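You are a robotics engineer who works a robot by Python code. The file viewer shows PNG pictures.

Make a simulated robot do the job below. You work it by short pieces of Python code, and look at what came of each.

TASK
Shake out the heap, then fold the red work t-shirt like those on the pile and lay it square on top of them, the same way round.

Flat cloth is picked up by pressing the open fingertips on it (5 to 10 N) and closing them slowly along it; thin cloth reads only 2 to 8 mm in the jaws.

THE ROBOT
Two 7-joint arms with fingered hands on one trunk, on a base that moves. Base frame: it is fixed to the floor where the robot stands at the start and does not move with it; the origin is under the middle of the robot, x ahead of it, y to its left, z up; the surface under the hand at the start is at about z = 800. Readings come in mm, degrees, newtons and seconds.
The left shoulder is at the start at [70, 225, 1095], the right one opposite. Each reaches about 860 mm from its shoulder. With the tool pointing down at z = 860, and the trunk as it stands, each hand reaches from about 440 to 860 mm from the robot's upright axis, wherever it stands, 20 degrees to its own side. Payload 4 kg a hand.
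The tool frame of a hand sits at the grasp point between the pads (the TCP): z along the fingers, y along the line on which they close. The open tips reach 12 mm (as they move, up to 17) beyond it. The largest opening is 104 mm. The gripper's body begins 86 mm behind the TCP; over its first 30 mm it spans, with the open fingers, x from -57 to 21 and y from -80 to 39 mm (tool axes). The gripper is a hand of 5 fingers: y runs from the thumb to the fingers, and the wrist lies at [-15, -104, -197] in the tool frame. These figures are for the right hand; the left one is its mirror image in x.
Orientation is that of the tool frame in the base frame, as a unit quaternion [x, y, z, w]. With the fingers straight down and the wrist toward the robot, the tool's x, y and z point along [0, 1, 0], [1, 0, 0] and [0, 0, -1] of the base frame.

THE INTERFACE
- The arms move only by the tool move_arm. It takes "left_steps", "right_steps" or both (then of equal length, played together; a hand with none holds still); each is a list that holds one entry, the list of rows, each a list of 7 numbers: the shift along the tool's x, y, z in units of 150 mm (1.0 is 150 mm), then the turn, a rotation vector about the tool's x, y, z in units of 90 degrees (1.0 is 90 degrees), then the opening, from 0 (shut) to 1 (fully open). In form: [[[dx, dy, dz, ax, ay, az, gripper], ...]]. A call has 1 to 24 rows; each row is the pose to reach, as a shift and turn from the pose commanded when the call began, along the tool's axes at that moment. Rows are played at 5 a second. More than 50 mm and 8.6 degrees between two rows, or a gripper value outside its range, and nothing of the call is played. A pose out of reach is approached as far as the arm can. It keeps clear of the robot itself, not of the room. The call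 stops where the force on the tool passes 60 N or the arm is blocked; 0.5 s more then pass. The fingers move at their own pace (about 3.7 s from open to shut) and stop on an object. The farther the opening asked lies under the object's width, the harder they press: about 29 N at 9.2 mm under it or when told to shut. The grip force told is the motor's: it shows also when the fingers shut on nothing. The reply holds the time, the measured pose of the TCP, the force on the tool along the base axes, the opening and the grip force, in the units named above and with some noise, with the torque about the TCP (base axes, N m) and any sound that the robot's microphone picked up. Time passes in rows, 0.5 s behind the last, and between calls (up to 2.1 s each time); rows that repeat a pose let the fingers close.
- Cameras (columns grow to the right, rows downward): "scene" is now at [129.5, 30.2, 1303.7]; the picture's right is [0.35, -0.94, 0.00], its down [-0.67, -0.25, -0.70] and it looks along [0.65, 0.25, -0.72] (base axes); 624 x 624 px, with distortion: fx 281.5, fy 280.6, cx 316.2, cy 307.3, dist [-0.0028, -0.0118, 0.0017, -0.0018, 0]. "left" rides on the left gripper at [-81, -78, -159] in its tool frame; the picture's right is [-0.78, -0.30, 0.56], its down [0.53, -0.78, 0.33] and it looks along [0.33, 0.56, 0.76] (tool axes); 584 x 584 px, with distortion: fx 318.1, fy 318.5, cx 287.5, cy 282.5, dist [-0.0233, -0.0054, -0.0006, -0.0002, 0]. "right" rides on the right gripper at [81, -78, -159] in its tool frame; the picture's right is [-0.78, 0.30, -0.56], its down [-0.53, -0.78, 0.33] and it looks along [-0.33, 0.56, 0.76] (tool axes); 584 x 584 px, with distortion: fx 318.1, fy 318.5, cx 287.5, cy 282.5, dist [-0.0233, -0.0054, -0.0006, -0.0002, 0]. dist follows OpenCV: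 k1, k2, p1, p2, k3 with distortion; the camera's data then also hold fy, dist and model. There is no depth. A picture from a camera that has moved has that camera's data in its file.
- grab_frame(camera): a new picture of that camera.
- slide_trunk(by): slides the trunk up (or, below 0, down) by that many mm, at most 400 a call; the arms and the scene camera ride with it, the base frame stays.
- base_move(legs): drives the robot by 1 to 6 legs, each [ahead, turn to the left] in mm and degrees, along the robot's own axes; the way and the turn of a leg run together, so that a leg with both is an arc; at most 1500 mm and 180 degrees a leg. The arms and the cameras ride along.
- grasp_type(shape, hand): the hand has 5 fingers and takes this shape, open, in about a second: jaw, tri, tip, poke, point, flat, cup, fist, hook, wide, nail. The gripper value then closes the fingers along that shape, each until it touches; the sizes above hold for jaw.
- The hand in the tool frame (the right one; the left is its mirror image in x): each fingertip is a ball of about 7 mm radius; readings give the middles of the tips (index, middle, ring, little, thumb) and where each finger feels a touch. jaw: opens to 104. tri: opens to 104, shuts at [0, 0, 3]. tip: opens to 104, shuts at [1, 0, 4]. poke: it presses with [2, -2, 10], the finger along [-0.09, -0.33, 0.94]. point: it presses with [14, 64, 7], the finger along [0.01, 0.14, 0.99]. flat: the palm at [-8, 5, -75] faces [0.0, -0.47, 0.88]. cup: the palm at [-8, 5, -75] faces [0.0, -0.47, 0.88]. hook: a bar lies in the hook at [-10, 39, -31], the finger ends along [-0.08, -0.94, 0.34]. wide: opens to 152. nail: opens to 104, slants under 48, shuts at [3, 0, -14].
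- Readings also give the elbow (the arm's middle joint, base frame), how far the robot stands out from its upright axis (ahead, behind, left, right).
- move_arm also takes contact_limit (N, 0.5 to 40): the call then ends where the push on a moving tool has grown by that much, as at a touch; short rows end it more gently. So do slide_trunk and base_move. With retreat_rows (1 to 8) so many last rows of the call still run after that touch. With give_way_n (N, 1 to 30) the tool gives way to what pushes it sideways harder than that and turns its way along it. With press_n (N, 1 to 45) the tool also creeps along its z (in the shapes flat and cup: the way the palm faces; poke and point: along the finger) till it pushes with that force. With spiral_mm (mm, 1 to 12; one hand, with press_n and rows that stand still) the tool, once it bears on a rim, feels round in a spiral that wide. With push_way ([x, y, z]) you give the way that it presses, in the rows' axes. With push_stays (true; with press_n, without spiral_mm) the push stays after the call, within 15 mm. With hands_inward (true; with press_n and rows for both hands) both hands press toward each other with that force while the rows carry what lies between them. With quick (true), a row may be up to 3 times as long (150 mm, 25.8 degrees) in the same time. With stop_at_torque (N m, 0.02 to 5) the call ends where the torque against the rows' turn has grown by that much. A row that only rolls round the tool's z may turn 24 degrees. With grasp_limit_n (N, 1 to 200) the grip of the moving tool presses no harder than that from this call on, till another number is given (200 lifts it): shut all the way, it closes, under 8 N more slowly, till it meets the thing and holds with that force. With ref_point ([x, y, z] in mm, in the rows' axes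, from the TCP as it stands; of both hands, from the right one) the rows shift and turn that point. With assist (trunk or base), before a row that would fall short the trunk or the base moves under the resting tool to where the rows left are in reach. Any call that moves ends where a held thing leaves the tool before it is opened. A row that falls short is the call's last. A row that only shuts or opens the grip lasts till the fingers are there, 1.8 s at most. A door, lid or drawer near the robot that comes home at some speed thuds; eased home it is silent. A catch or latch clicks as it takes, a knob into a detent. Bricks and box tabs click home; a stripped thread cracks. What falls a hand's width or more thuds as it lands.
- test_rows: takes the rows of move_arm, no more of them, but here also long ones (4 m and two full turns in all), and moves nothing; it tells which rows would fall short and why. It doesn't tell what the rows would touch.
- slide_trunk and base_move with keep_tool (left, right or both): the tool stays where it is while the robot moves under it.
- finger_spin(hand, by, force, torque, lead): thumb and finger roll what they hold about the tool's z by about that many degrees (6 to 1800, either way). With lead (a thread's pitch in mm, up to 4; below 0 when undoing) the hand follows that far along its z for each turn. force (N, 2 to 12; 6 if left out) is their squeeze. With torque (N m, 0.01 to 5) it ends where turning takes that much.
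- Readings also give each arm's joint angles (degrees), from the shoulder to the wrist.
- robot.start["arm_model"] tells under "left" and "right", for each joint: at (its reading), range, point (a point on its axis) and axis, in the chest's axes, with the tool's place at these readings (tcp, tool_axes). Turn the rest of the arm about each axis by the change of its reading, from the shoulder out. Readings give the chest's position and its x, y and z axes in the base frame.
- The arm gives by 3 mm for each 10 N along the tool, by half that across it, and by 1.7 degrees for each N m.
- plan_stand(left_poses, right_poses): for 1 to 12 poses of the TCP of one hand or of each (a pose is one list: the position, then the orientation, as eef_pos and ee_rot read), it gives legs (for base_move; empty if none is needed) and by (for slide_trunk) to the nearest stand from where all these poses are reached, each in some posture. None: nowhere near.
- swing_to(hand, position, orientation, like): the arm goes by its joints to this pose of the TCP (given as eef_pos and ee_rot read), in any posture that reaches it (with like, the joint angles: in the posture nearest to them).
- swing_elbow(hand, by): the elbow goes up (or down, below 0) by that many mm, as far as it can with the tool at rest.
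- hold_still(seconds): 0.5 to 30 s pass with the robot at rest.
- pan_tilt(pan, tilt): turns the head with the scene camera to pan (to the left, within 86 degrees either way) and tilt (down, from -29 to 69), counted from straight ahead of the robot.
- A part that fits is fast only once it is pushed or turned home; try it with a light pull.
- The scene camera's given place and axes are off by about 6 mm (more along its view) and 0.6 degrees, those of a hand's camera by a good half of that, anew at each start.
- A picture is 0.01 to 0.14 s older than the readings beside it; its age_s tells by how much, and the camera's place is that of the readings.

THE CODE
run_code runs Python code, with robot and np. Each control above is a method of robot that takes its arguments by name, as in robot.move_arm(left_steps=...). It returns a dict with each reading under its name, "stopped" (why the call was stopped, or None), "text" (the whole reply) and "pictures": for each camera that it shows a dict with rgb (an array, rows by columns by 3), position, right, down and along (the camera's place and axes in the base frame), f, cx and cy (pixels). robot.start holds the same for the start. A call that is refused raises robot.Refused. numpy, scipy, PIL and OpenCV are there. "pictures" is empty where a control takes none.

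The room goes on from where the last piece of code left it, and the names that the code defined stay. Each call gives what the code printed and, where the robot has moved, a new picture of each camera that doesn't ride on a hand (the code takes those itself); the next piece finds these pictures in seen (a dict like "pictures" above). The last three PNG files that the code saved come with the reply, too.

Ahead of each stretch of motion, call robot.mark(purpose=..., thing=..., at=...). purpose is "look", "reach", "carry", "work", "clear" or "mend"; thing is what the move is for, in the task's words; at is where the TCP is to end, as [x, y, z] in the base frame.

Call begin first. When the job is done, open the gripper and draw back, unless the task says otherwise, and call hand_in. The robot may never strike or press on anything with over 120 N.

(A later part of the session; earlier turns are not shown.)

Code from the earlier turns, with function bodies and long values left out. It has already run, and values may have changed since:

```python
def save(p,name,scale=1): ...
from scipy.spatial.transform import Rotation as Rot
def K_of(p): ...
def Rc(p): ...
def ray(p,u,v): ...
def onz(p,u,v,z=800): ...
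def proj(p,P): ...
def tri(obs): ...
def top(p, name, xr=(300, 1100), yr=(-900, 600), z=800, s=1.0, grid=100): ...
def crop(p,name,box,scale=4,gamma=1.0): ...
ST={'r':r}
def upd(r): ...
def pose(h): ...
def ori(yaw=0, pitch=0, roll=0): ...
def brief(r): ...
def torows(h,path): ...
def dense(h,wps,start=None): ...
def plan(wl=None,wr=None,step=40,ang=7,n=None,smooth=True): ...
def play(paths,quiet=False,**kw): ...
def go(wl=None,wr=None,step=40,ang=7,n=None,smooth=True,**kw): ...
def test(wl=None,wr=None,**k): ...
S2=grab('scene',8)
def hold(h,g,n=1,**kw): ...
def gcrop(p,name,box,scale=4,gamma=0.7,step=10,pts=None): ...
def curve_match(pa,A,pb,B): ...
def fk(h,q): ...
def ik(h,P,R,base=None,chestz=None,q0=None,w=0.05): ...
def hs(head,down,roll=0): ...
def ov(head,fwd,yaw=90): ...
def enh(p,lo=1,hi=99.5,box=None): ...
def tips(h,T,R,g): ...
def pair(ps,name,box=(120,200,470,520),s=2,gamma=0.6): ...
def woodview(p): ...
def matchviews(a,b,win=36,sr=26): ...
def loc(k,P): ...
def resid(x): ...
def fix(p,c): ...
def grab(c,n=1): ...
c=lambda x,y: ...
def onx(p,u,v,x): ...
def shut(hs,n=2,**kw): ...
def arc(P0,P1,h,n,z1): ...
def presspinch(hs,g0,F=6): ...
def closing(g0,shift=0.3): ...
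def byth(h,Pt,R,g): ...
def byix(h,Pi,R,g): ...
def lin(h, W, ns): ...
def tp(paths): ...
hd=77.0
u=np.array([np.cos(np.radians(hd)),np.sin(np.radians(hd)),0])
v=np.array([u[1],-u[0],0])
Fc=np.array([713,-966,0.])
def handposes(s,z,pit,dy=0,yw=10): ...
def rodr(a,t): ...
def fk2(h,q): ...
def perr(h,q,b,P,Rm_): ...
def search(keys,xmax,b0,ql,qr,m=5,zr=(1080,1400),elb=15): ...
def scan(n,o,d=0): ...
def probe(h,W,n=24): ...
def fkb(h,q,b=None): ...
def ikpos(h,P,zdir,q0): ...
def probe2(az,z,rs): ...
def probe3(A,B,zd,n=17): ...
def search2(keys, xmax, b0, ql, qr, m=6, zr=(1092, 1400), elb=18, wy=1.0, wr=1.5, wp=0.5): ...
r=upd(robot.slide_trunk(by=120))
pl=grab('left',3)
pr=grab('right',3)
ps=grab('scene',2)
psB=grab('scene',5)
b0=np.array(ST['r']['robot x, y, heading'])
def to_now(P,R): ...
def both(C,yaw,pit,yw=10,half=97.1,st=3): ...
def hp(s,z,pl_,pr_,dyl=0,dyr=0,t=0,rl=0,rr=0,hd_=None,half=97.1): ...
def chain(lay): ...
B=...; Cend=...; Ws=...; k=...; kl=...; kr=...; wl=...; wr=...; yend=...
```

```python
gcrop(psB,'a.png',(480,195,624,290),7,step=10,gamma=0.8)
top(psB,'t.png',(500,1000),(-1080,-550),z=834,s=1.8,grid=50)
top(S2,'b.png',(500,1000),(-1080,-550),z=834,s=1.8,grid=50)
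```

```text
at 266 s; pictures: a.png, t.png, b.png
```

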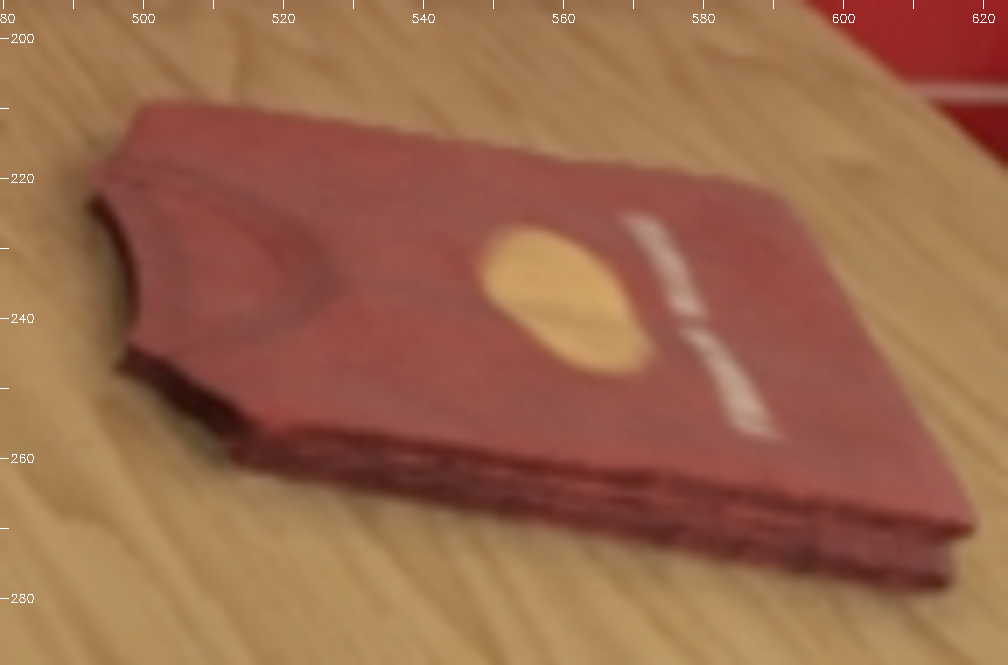

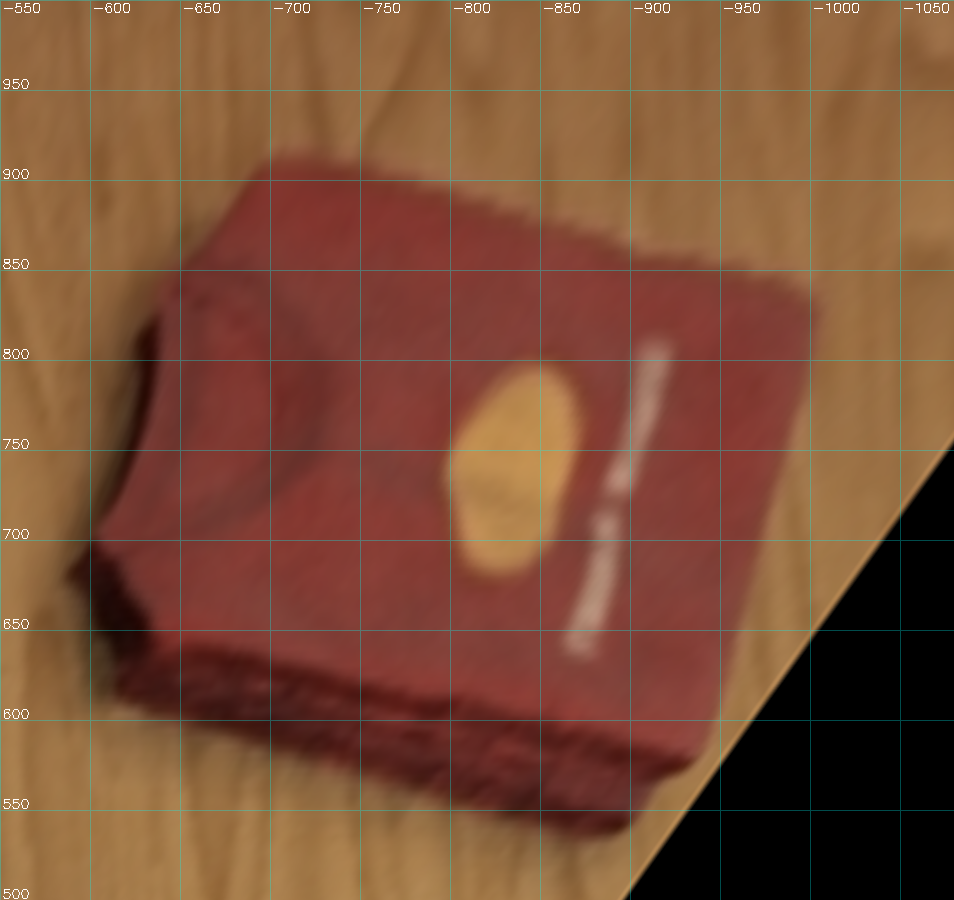

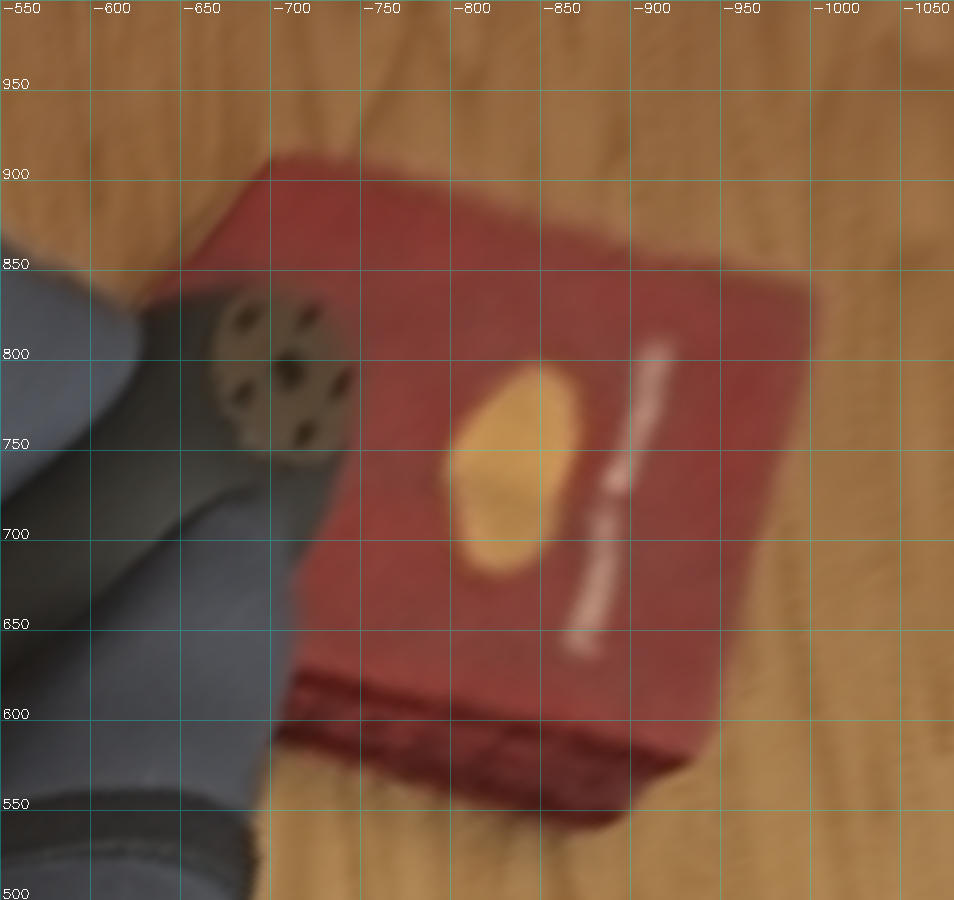

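```python
Fc=np.array([708,-972,0.]); hd=76.2; u=np.array([np.cos(np.radians(hd)),np.sin(np.radians(hd)),0]); v=np.array([u[1],-u[0],0])
B=np.array([272,-326,-52.5])
k=handposes(80,1165,60); kl=to_now(*k['left']); kr=to_now(*k['right']); Cend=(kl[0]+kr[0])/2; yend=hd-180-B[2]+b0[2]
Ws=[both([395,-46,1030],0,68),both([450,-46,1115],-3,64),both([485,-42,1150],-16,62),both([515,-20,1163],-34,61),both(Cend,yend,60)]
wl=[w[0] for w in Ws]; wr=[w[1] for w in Ws]
robot.mark(purpose='carry',thing='folded red work t-shirt',at=[float(a) for a in Cend.round()])
t=test(wl,wr,step=24,ang=4.5)
if t['text'].startswith('every'): go(wl,wr,step=24,ang=4.5)
pl=grab('left',3); pr=grab('right',3); ps=grab('scene',3)
pair([pl,pr],'h.png',(0,0,584,584),1)
gcrop(ps,'s.png',(200,100,440,360),3.5,step=10)
```

```text
20 rows; every row is in reach
left fingertips at the last pose, as now bent (base frame): [[612.0, 68.0, 1172.0], [627.0, 78.0, 1172.0], [638.0, 92.0, 1168.0], [646.0, 107.0, 1176.0], [609.0, 79.0, 1158.0]]
right fingertips at the last pose, as now bent (base frame): [[477.0, -49.0, 1173.0], [465.0, -60.0, 1171.0], [449.0, -69.0, 1167.0], [432.0, -72.0, 1174.0], [466.0, -43.0, 1157.0]]
t 271.7 stopped: None
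left [612.6, 79.5, 1165.0] z [ 0.42 -0.76 -0.5 ] y [ 0.24 -0.44  0.87] F [0.8, 0.2, -0.6] open 3.5 gf 28.8 elbow [206.0, 270.0, 1182.0] q [82.5, 10.5, -54.9, 14.3, -26.7, 59.9, 86.5]
right [466.5, -45.7, 1165.4] z [ 0.66 -0.56 -0.5 ] y [ 0.38 -0.33  0.87] F [1.1, -2.9, 3.0] open 0.0 gf 29.0 elbow [198.0, -203.0, 1119.0] q [72.5, -0.1, -74.7, 80.5, -33.7, -115.0, 74.0]
base [-188.0, -2.2, 0.3] chest [-188.6, -0.2, 1212.9] out [850.0, 270.0, 340.0, 310.0]
  > left joints allow a turn about the tool's z of: [0.0, -90.0]
  > right joints allow a turn about the tool's z of: [30.0, -220.0]
at 272 s; pictures: scene, h.png, s.png
```

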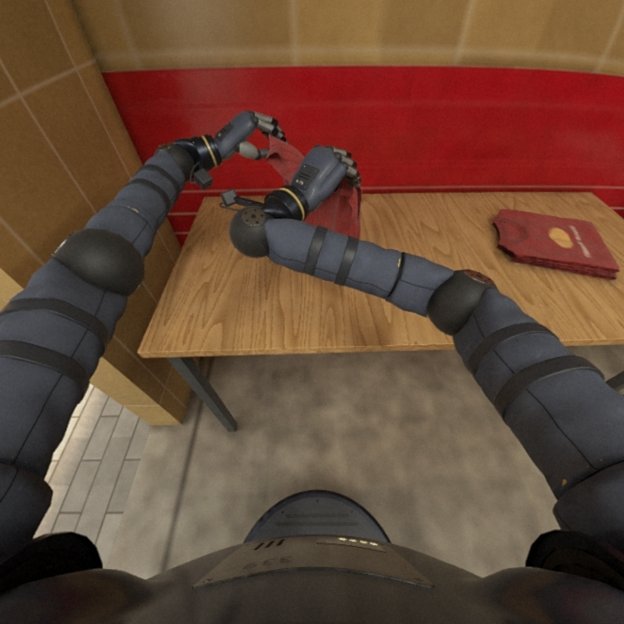

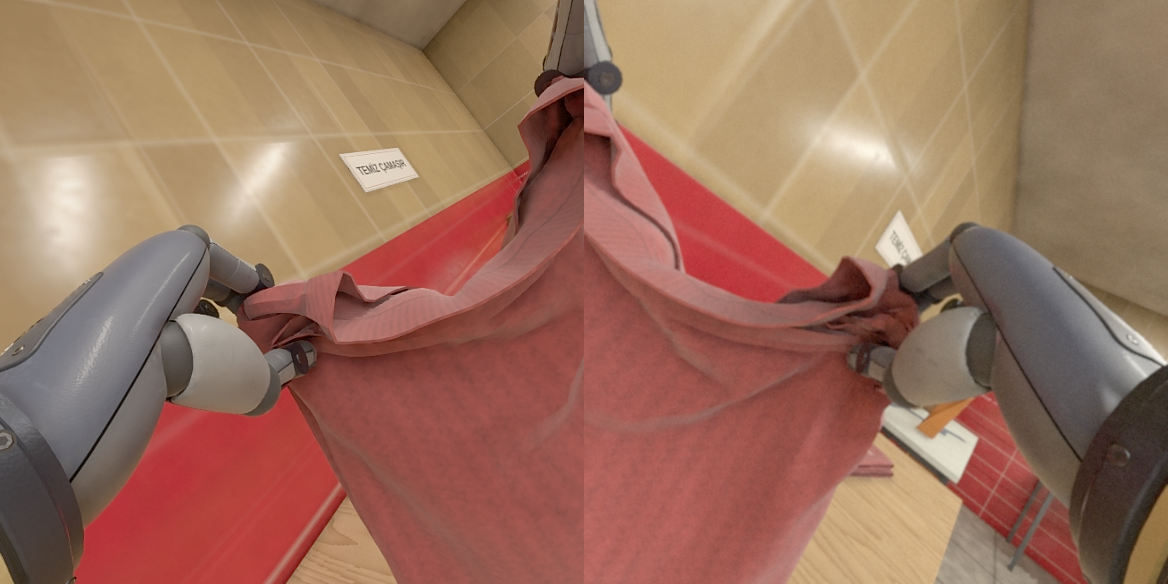

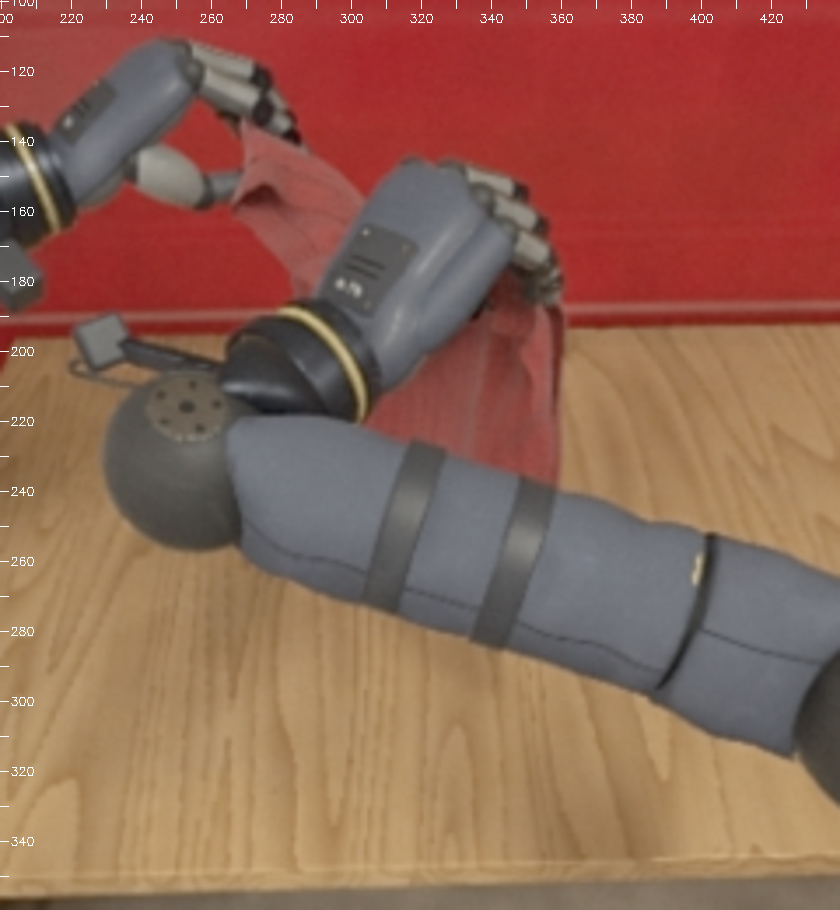

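```python
b0=np.array(ST['r']['robot x, y, heading']); d=Rot.from_euler('z',-b0[2],degrees=True).apply([B[0]-b0[0],B[1]-b0[1],0])[:2]; th=np.radians(B[2]-b0[2])
Rr,d2=np.linalg.solve(np.array([[np.sin(-th),np.cos(th)],[-(1-np.cos(th)),np.sin(th)]]),d)
legs=[[float(Rr*-th),float(np.degrees(th))],[float(d2),0]]; print(legs)
robot.mark(purpose='carry',thing='folded red work t-shirt',at=[727,-894,1165])
r=upd(robot.base_move(legs=legs)); brief(r); print(r['text'][:300])
pl=grab('left',3); pr=grab('right',3); ps=grab('scene',3)
pair([pl,pr],'h.png',(0,0,584,584),1)
gcrop(ps,'s.png',(160,120,440,400),3.3,step=10)
```

```text
[[391.1396337568073, -52.8], [198.83561858427822, 0]]
t 276.4 stopped: None
left [812.5, -922.3, 1165.1] z [-0.36 -0.79 -0.5 ] y [-0.21 -0.46  0.87] F [2.0, -2.1, -0.4] open 3.5 gf 28.9 elbow [721.0, -486.0, 1186.0] q [84.5, 10.1, -66.9, 11.9, -14.3, 60.9, 85.2]
right [625.0, -880.7, 1165.9] z [-0.06 -0.86 -0.5 ] y [-0.03 -0.5   0.87] F [-0.7, -1.7, 3.2] open 0.0 gf 29.0 elbow [339.0, -761.0, 1117.0] q [72.8, -0.1, -74.5, 80.7, -33.5, -114.9, 73.3]
base [270.9, -331.0, -52.9] chest [270.3, -327.5, 1209.5] out [840.0, 270.0, 340.0, 310.0]
t: 276.4
left_eef_pos: [812.5, -922.3, 1165.1]
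left_ee_rot: [0.847, -0.183, -0.106, 0.488]
left_force: [2.0, -2.1, -0.4]
left_ft_torque: [-0.24, 0.09, -0.32]
left_opening: 3.5
left_grasp_force: 28.9
left_shape: jaw
left_fingertips: [[-6.9, 9.9, 4.1], [11.6, 8.7, 2.5], [27.7, 3.2, -0.2], [42.3, 5.4,
at 277 s; pictures: scene, h.png, s.png
```

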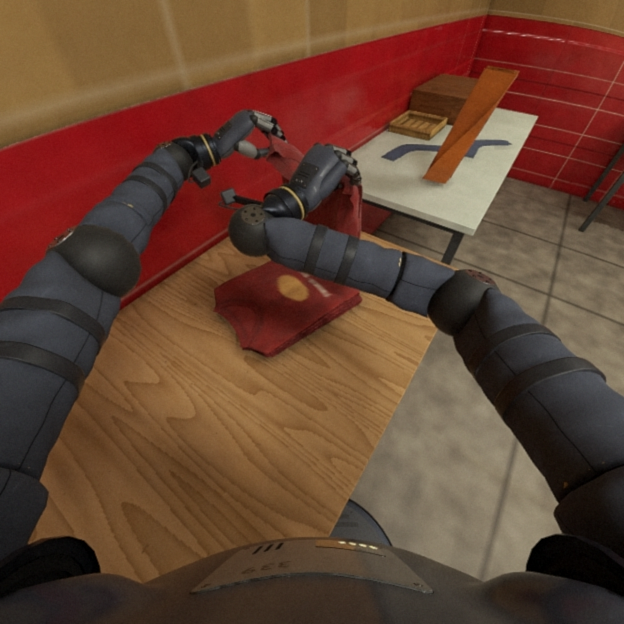

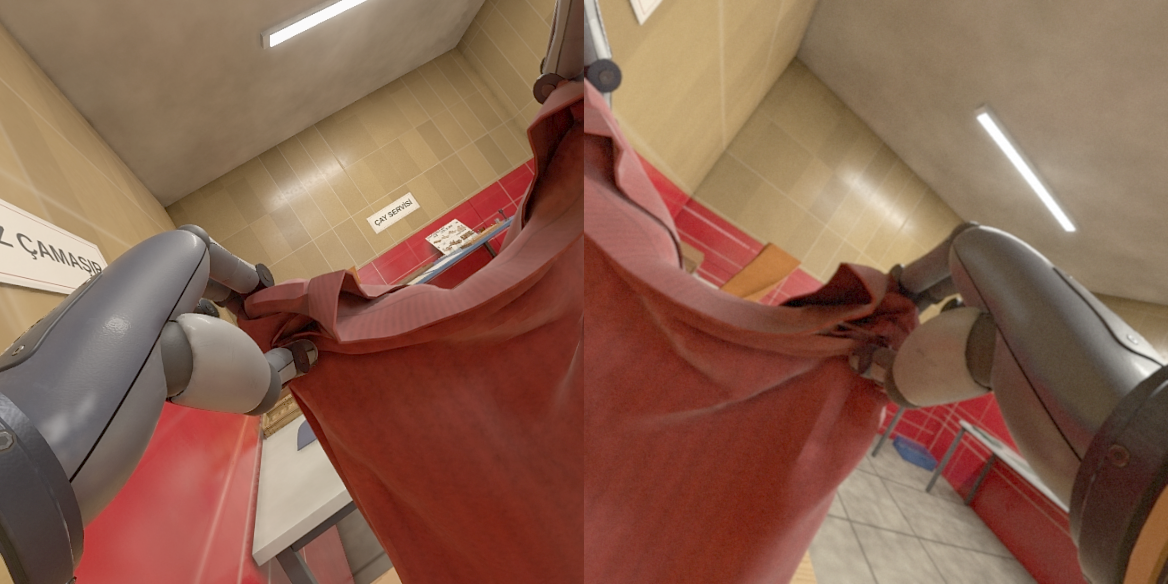

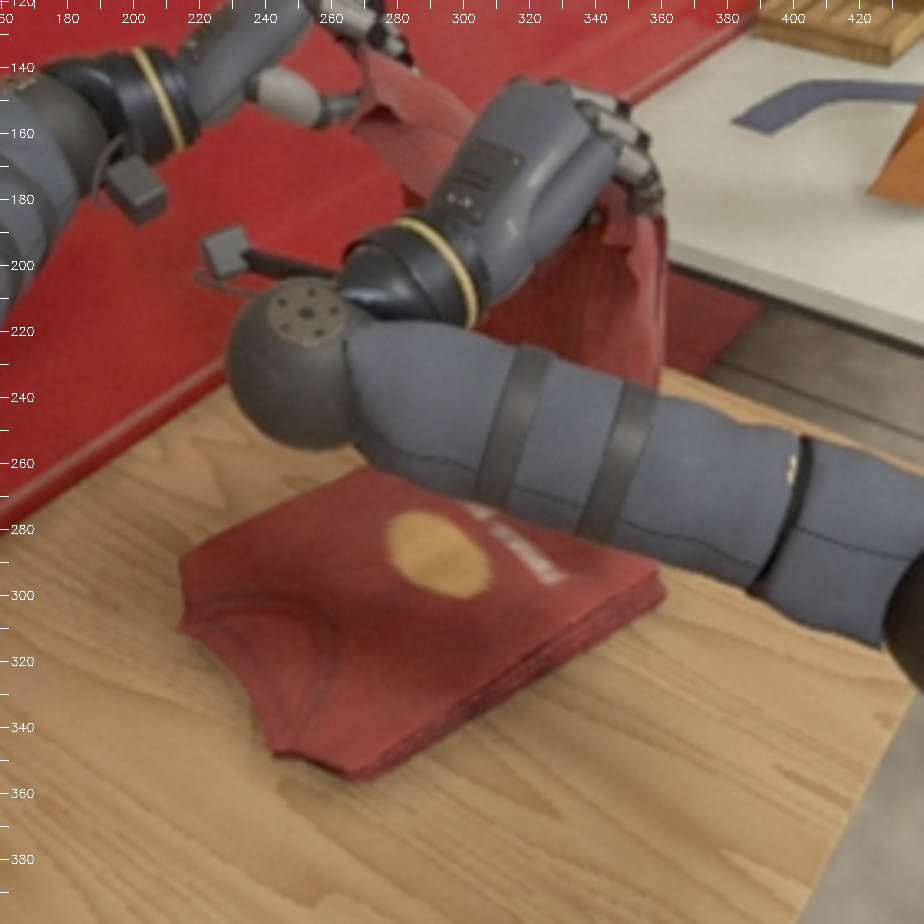

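```python
psC=grab('scene',6)
top(psC,'t.png',(500,1000),(-1080,-550),z=834,s=1.8,grid=50)
gcrop(psC,'s.png',(200,250,380,370),5.5,step=10,gamma=0.75)
```

```text
at 278 s; pictures: t.png, s.png
```

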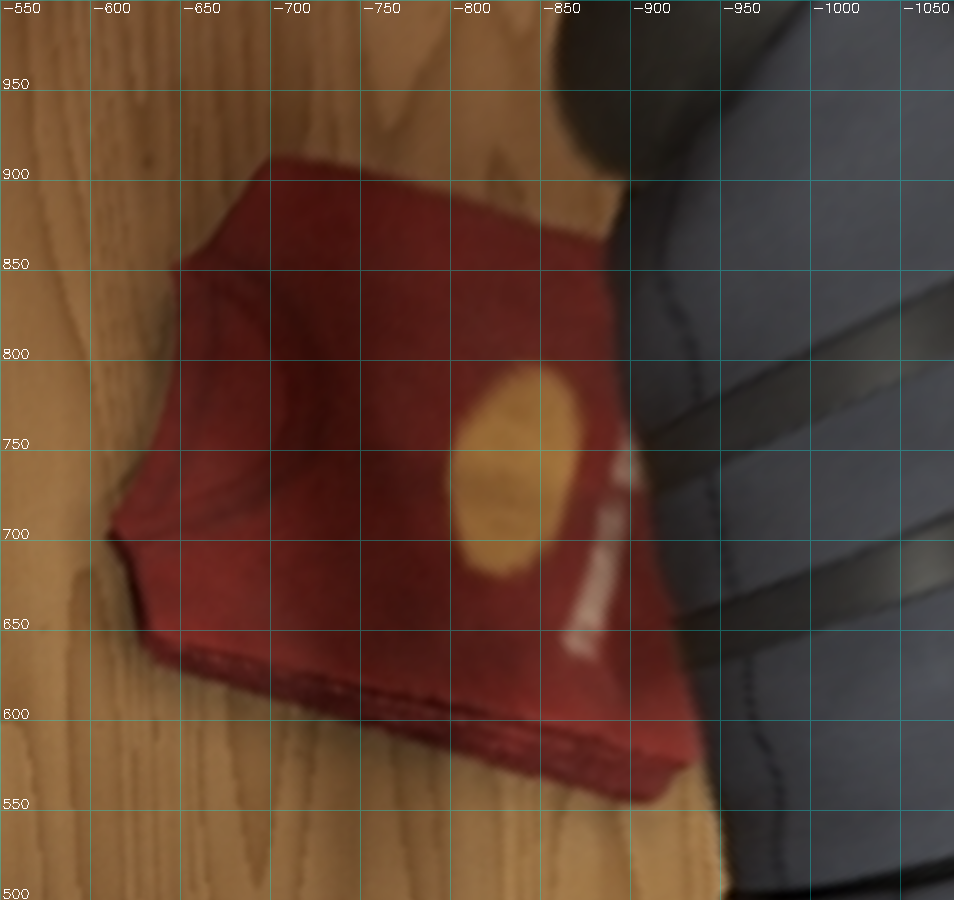

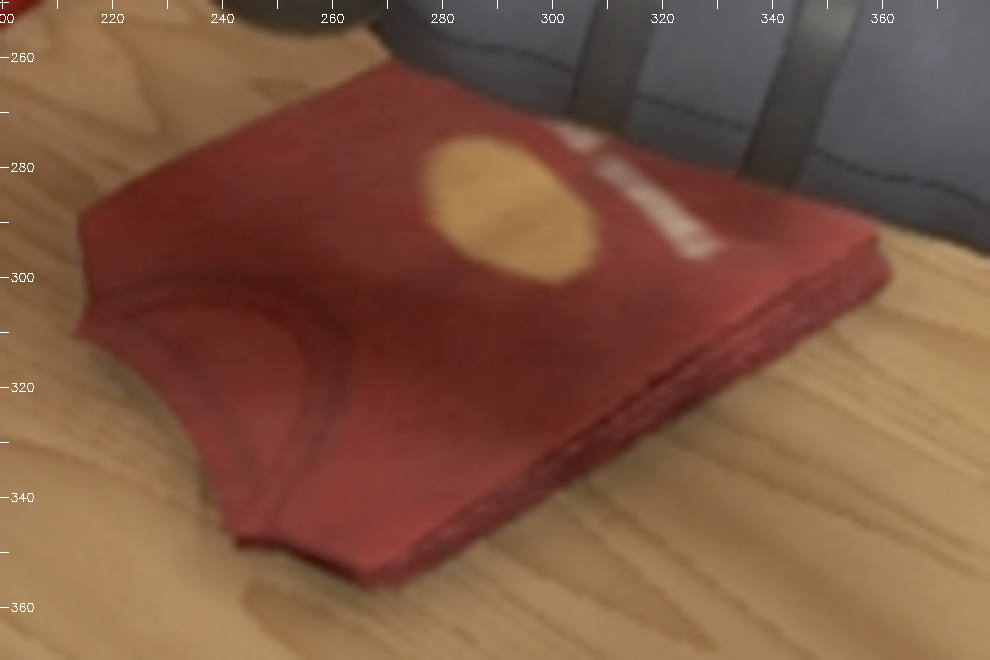

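```python
Fc=np.array([706.5,-971,0.]); hd=76.6; u=np.array([np.cos(np.radians(hd)),np.sin(np.radians(hd)),0]); v=np.array([u[1],-u[0],0])
def st(P): P=np.array(P,float); return np.array([(P-Fc)@u,(P-Fc)@v,P[2]]).round()
def ont(p,a,b,t):
    d=ray(p,a,b); o=np.array(p['position']); k=(t-(o-Fc)@v)/(d@v); return o+k*d
print(st(pose('left')[0]),st(pose('right')[0]))
for a,b in [(361,188),(361,210),(359.5,237),(352,232),(340,225),(335,200)]:
    print((a,b),[st(ont(psC,a,b,t)) for t in (-125,-140)])
for a,b in [(292,392),(330,460),(360,520),(388,575)]:
    print('L',(a,b),[st(ont(pl,a,b,t)) for t in (125,138)])
for a,b in [(303,410),(270,465),(240,520),(210,575)]:
    print('R',(a,b),[st(ont(pr,a,b,t)) for t in (-125,-140)])
gcrop(psC,'s.png',(300,160,380,250),10,step=10,gamma=0.7)
```

```text
[  72.   92. 1165.] [  69. -100. 1166.]
(361, 188) [array([  38., -125., 1144.]), array([  56., -140., 1156.])]
(361, 210) [array([  30., -125., 1094.]), array([  48., -140., 1108.])]
(359.5, 237) [array([  23., -125., 1023.]), array([  41., -140., 1040.])]
(352, 232) [array([  51., -125., 1049.]), array([  67., -140., 1065.])]
(340, 225) [array([  89., -125., 1083.]), array([ 104., -140., 1098.])]
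(335, 200) [array([ 106., -125., 1144.]), array([ 120., -140., 1156.])]
L (292, 392) [array([  16.,  125., 1132.]), array([ -24.,  138., 1124.])]
L (330, 460) [array([  24.,  125., 1078.]), array([ -14.,  138., 1061.])]
L (360, 520) [array([  37.,  125., 1039.]), array([1.000e+00, 1.380e+02, 1.016e+03])]
L (388, 575) [array([  48.,  125., 1007.]), array([ 13., 138., 978.])]
R (303, 410) [array([  86., -125., 1140.]), array([  53., -140., 1133.])]
R (270, 465) [array([  87., -125., 1106.]), array([  54., -140., 1092.])]
R (240, 520) [array([  91., -125., 1075.]), array([  59., -140., 1056.])]
R (210, 575) [array([  96., -125., 1047.]), array([  64., -140., 1021.])]
at 278 s; pictures: s.png
```

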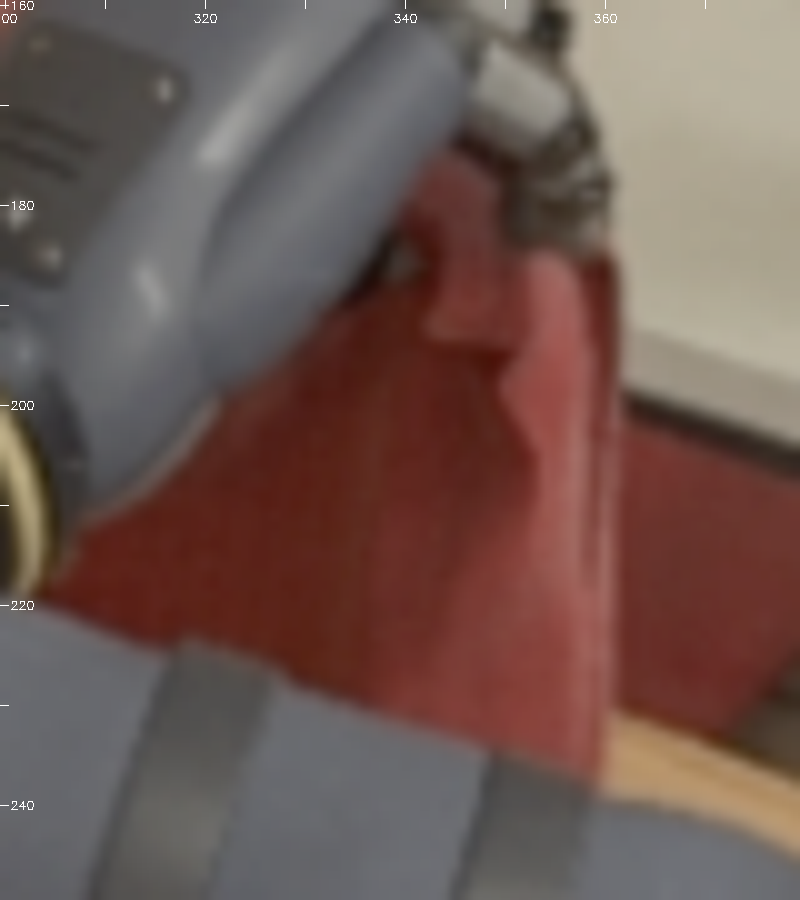

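```python
def tl(lay,dense_=True):
    wl=[a for a,b in lay]; wr=[b for a,b in lay]
    P=plan(wl,wr,step=18,ang=4); N=len(P['left']); idx=np.unique(np.linspace(0,N-1,min(N,24)).round().astype(int))
    t=robot.test_rows(**{h+'_steps':[torows(h,[p[i] for i in idx])] for h,p in P.items()})['text']
    print(N,[l[:300] for l in t.split('\n') if 'fingertips' not in l]); return t.startswith('every')
A=[hp(38,1148,61,58,7,8),hp(8,1112,62,56,13,13),hp(45,1092,58,50,8,10),hp(100,1055,52,40,2,8),hp(155,1005,45,31,0,8),hp(203,952,42,27,0,8)]
tl(A)
for pe,dy in ((25,8),(20,8),(15,4),(25,14),(10,0)):
    print(pe,dy,end=' '); tl(A+[hp(240,905,40,pe,0,dy),hp(275,866,38,pe,0,dy),hp(295,875,38,pe,0,dy)])
```

```text
19 ['every row is in reach']
25 8 27 ["right hand would fall short: row 24 (row 24: the arm would meet the robot's body; short by 15.0 mm and 0.0 degrees; the last pose is in reach with the trunk moved by -100.0 mm; with assist the robot looks for a place from which the rows are in reach)"]
20 8 27 ['every row is in reach']
15 4 27 ['every row is in reach']
25 14 27 ['every row is in reach']
10 0 28 ["right hand would fall short: row 24 (row 24: the arm would meet the robot's body; short by 6.0 mm and 0.0 degrees; another posture of the arm reaches the last pose; with assist the robot looks for a place from which the rows are in reach)"]
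at 278 s; pictures: scene
```

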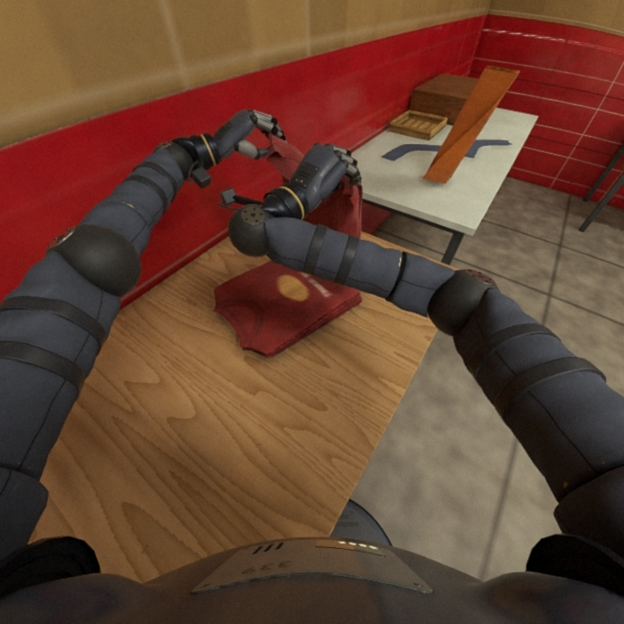

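```python
robot.mark(purpose='carry',thing='folded red work t-shirt (onto the pile)',at=[float(a) for a in (Fc+275*u+[0,0,866]).round()])
lay=A[:4]
go([a for a,b in lay],[b for a,b in lay],step=15,ang=4)
pl=grab('left',3); pr=grab('right',3); ps=grab('scene',3)
pair([pl,pr],'h.png',(0,0,584,584),1)
gcrop(ps,'s.png',(160,140,400,380),3.8,step=10)
```

```text
t 281.0 stopped: None
left [824.7, -894.3, 1054.5] z [-0.29 -0.74 -0.61] y [-0.22 -0.57  0.79] F [1.1, -1.4, -1.3] open 3.5 gf 29.3 elbow [754.0, -434.0, 1129.0] q [74.0, 20.6, -69.0, 30.6, -17.1, 50.2, 83.8]
right [634.6, -854.2, 1054.5] z [ 0.05 -0.64 -0.77] y [ 0.06 -0.76  0.64] F [-0.3, -1.5, 2.0] open 0.0 gf 28.6 elbow [319.0, -747.0, 1060.0] q [61.8, 1.2, -68.5, 86.7, -22.7, -110.5, 77.1]
base [270.8, -331.0, -52.9] chest [270.4, -328.4, 1209.4] out [830.0, 270.0, 390.0, 310.0]
  > left joints allow a turn about the tool's z of: [0.0, -160.0]
  > right joints allow a turn about the tool's z of: [30.0, -240.0]
at 281 s; pictures: scene, h.png, s.png
```

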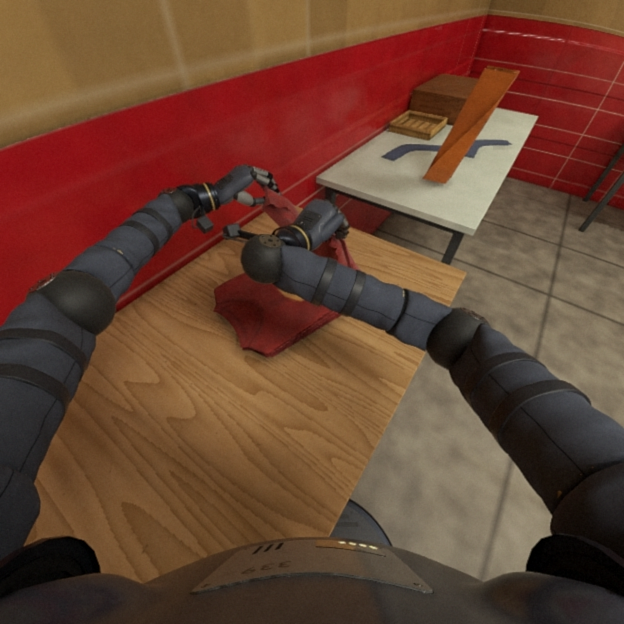

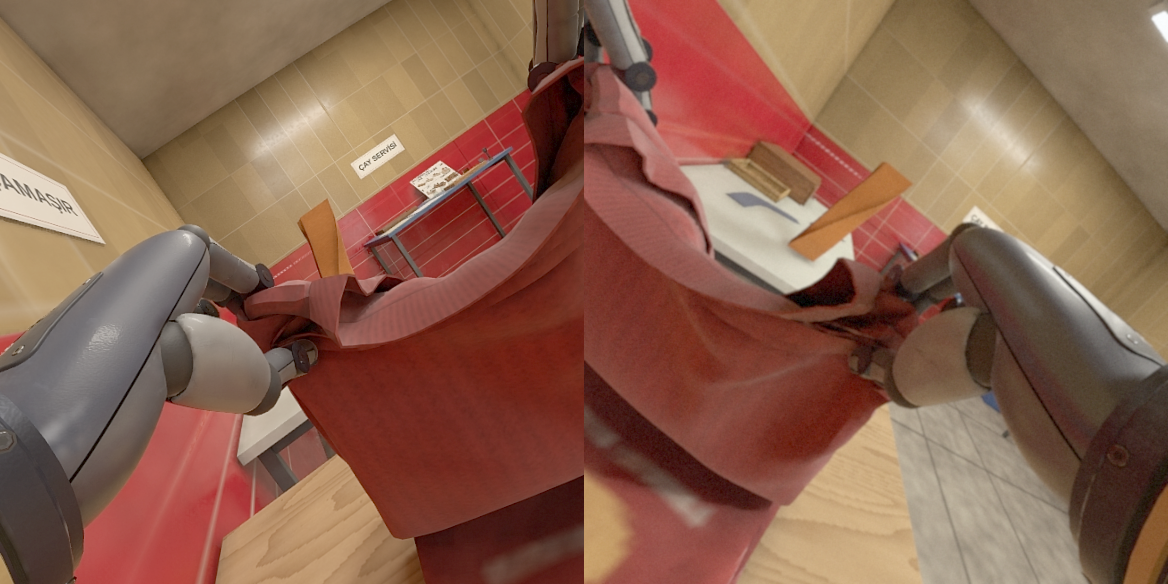

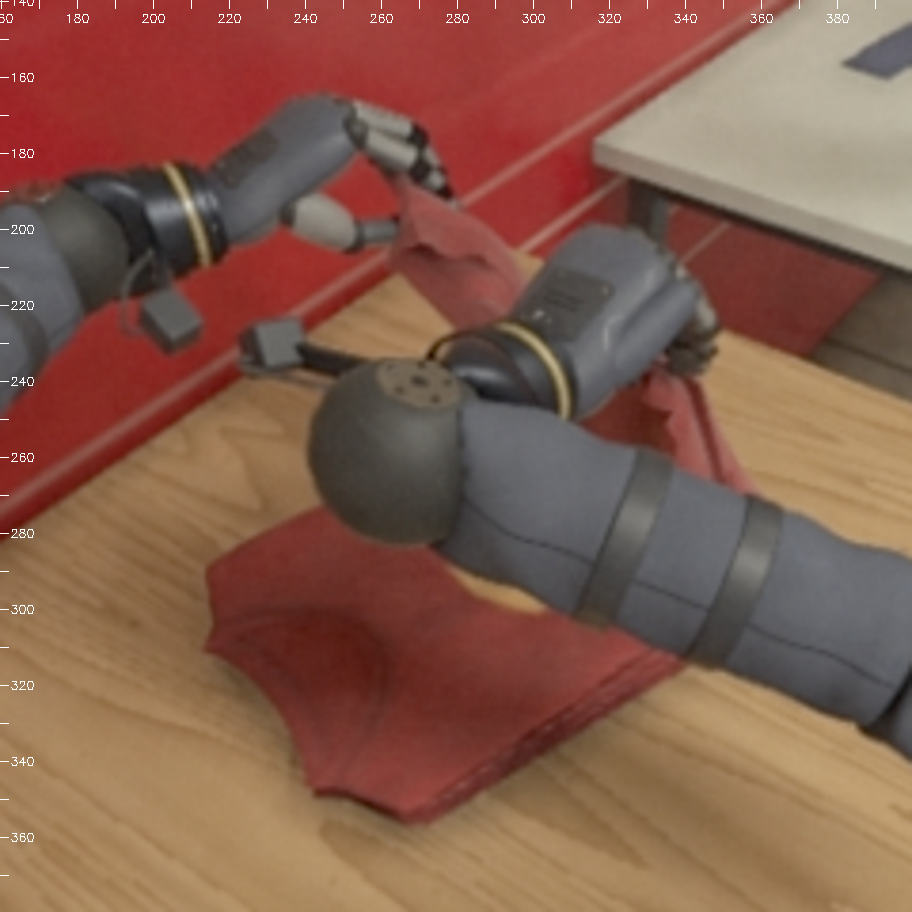

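```python
for n,p,L in (('L',pl,[(396,536),(408,538),(415,540),(422,575),(480,515),(583,476)]),('R',pr,[(204,505),(194,506),(170,550),(150,580),(120,470),(60,420),(2,365)])):
    for a,b in L: print(n,(a,b),st(onz(p,a,b,836)),st(onz(p,a,b,848)))
gcrop(pl,'a.png',(340,440,584,584),4,step=20,gamma=0.6)
gcrop(pr,'b.png',(0,340,280,584),3.5,step=20,gamma=0.6)
```

```text
L (396, 536) [ 17. 148. 836.] [ 30. 143. 848.]
L (408, 538) [ 24. 137. 836.] [ 36. 133. 848.]
L (415, 540) [ 29. 131. 836.] [ 41. 127. 848.]
L (422, 575) [ 59. 133. 836.] [ 69. 129. 848.]
L (480, 515) [ 33.  71. 836.] [ 44.  70. 848.]
L (583, 476) [ 40. -11. 836.] [ 52.  -9. 848.]
R (204, 505) [  26. -154.  836.] [  36. -150.  848.]
R (194, 506) [  33. -145.  836.] [  43. -142.  848.]
R (170, 550) [  79. -142.  836.] [  87. -139.  848.]
R (150, 580) [ 105. -138.  836.] [ 112. -135.  848.]
R (120, 470) [ 49. -67. 836.] [ 58. -67. 848.]
R (60, 420) [ 46.   5. 836.] [ 56.   2. 848.]
R (2, 365) [ 39.  82. 836.] [ 49.  75. 848.]
at 281 s; pictures: a.png, b.png
```

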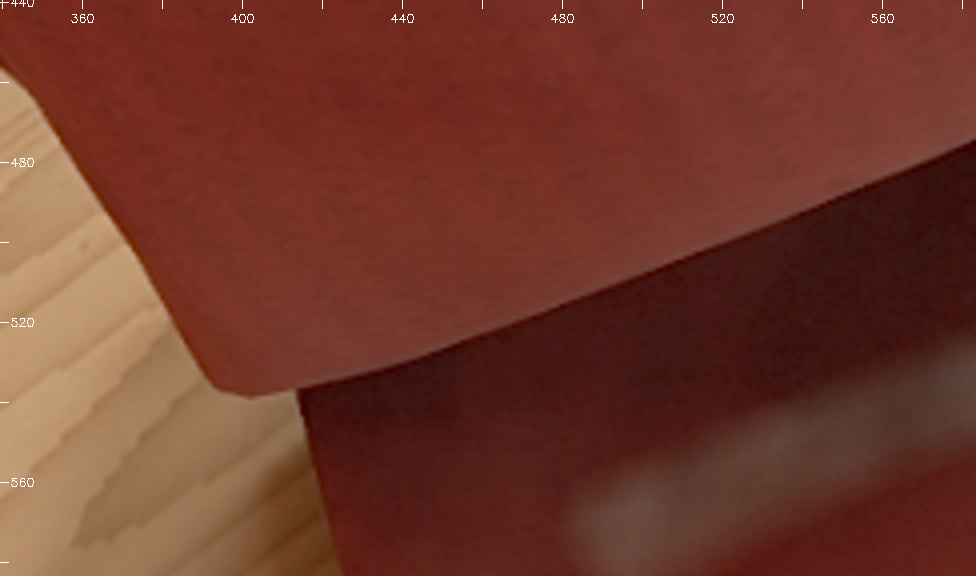

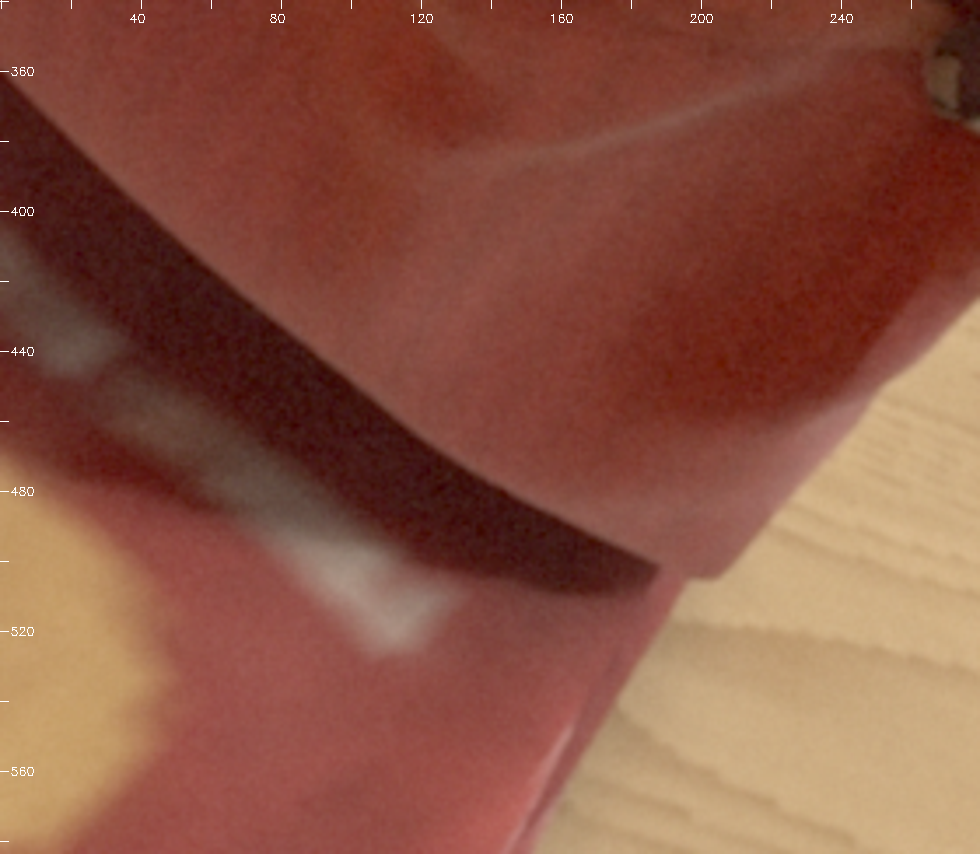

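```python
lay=[hp(155,1005,45,31,0,8),hp(203,952,42,25,0,8),hp(228,918,41,22,0,8)]
if tl(lay): go([a for a,b in lay],[b for a,b in lay],step=16,ang=4)
pl=grab('left',3); pr=grab('right',3); ps=grab('scene',4)
pair([pl,pr],'h.png',(0,0,584,584),1)
gcrop(ps,'s.png',(180,200,400,400),4.2,step=10)
top(ps,'t.png',(500,1000),(-1080,-550),z=850,s=1.8,grid=50)
```

```text
11 ['every row is in reach']
t 284.2 stopped: None
left [855.0, -768.3, 917.7] z [-0.26 -0.6  -0.76] y [-0.3  -0.7   0.65] F [1.1, -2.3, -1.3] open 3.5 gf 28.8 elbow [787.0, -334.0, 1087.0] q [62.1, 37.2, -72.6, 45.7, -19.5, 51.4, 80.1]
right [663.8, -730.2, 917.9] z [ 0.03 -0.38 -0.93] y [ 0.07 -0.92  0.38] F [-0.9, -2.4, 1.1] open 0.0 gf 29.4 elbow [360.0, -705.0, 1058.0] q [61.8, -8.8, -85.0, 77.0, 3.4, -113.8, 102.0]
base [270.8, -331.0, -52.9] chest [270.8, -328.1, 1209.5] out [750.0, 270.0, 480.0, 310.0]
  > left joints allow a turn about the tool's z of: [20.0, -200.0]
  > right joints allow a turn about the tool's z of: [0.0, -200.0]
at 285 s; pictures: scene, h.png, s.png, t.png
```

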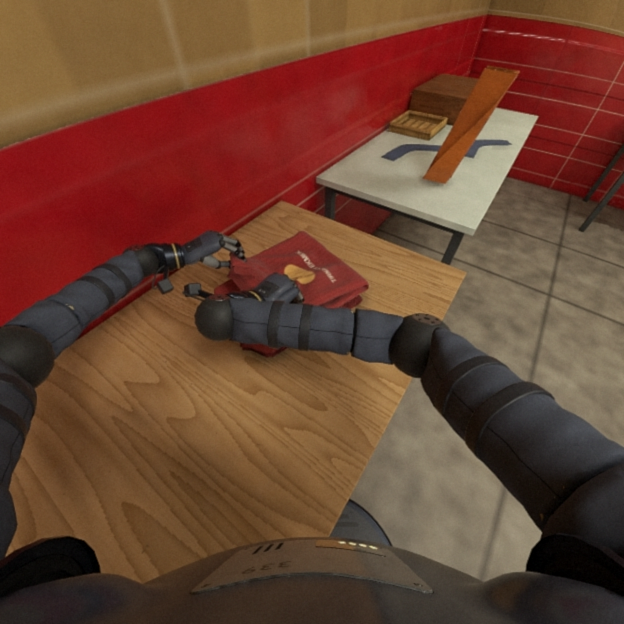

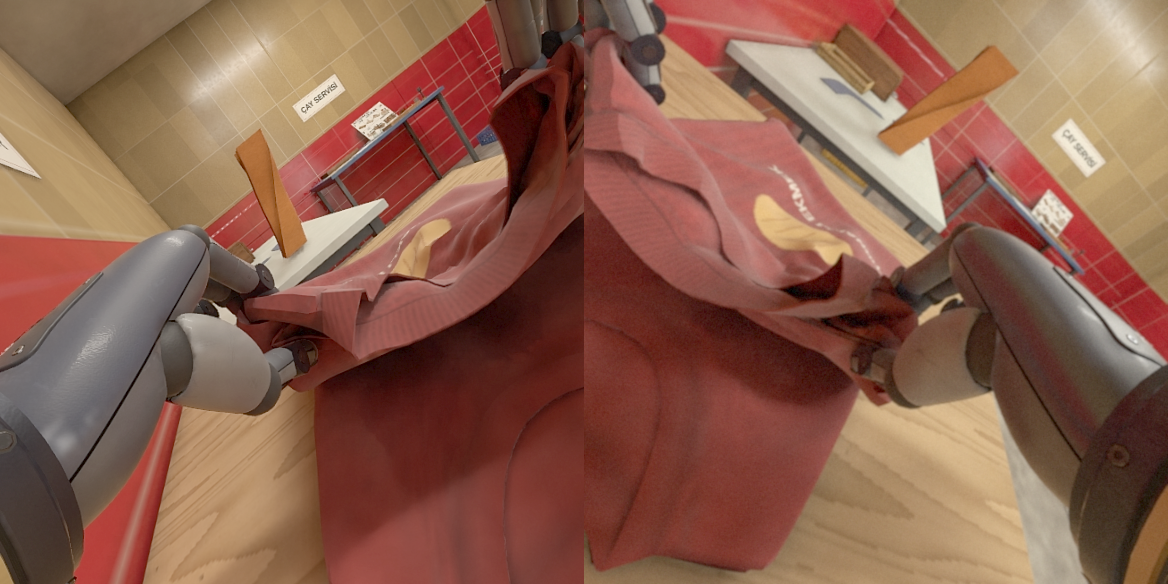

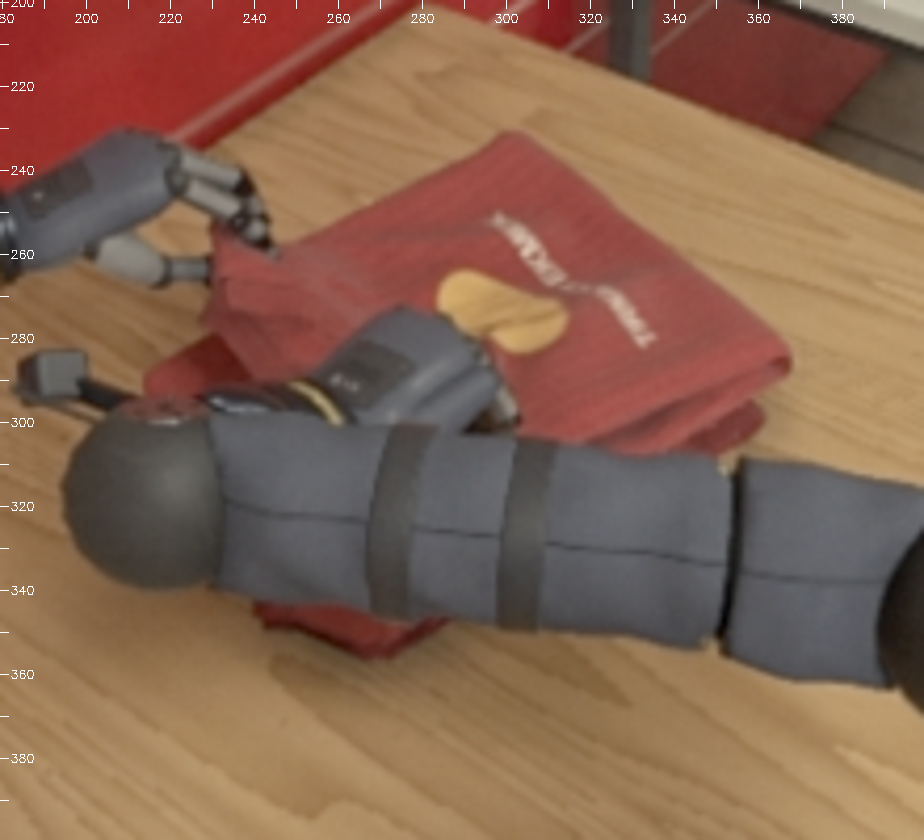

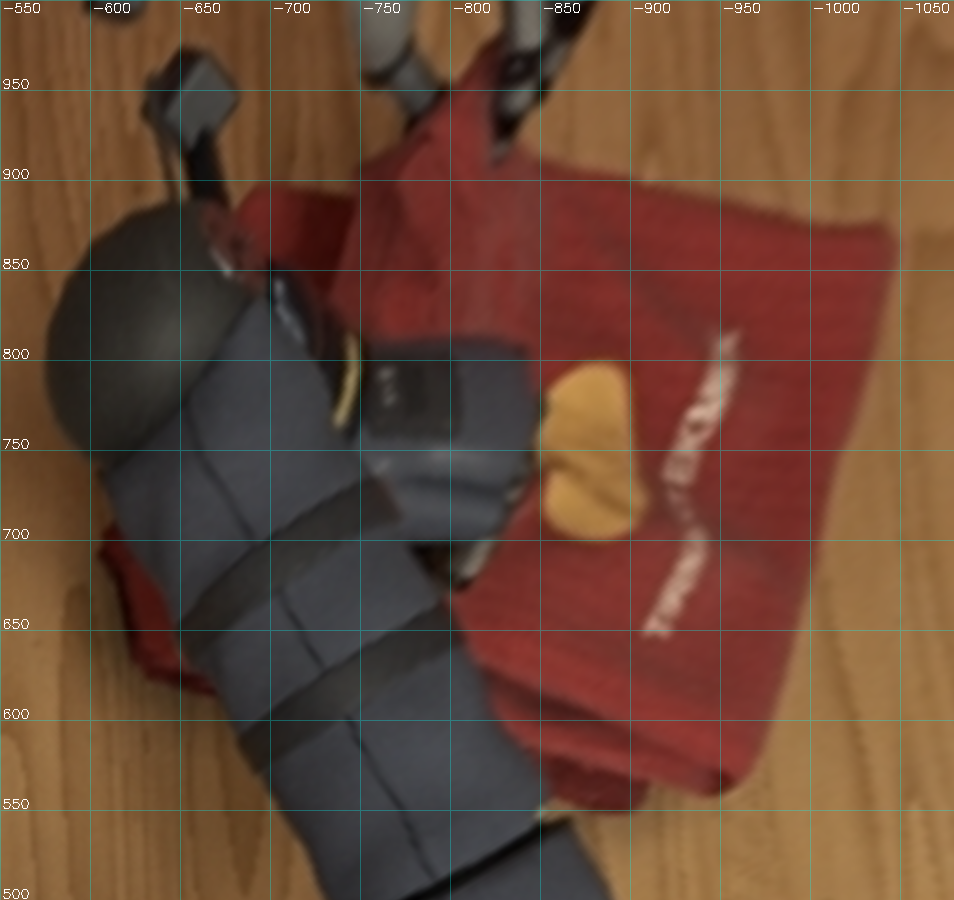

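```python
gcrop(pr,'b.png',(60,90,320,310),3.7,step=20,gamma=0.8)
gcrop(pl,'a.png',(340,130,540,320),4.8,step=20,gamma=0.8)
gcrop(ps,'s.png',(270,220,380,320),9,step=10,gamma=0.8,pts=[Fc+s*u+t*v+[0,0,z] for z in (834,855) for s,t in ((0,138),(0,0),(0,-138))])
```

```text
at 285 s; pictures: b.png, a.png, s.png
```

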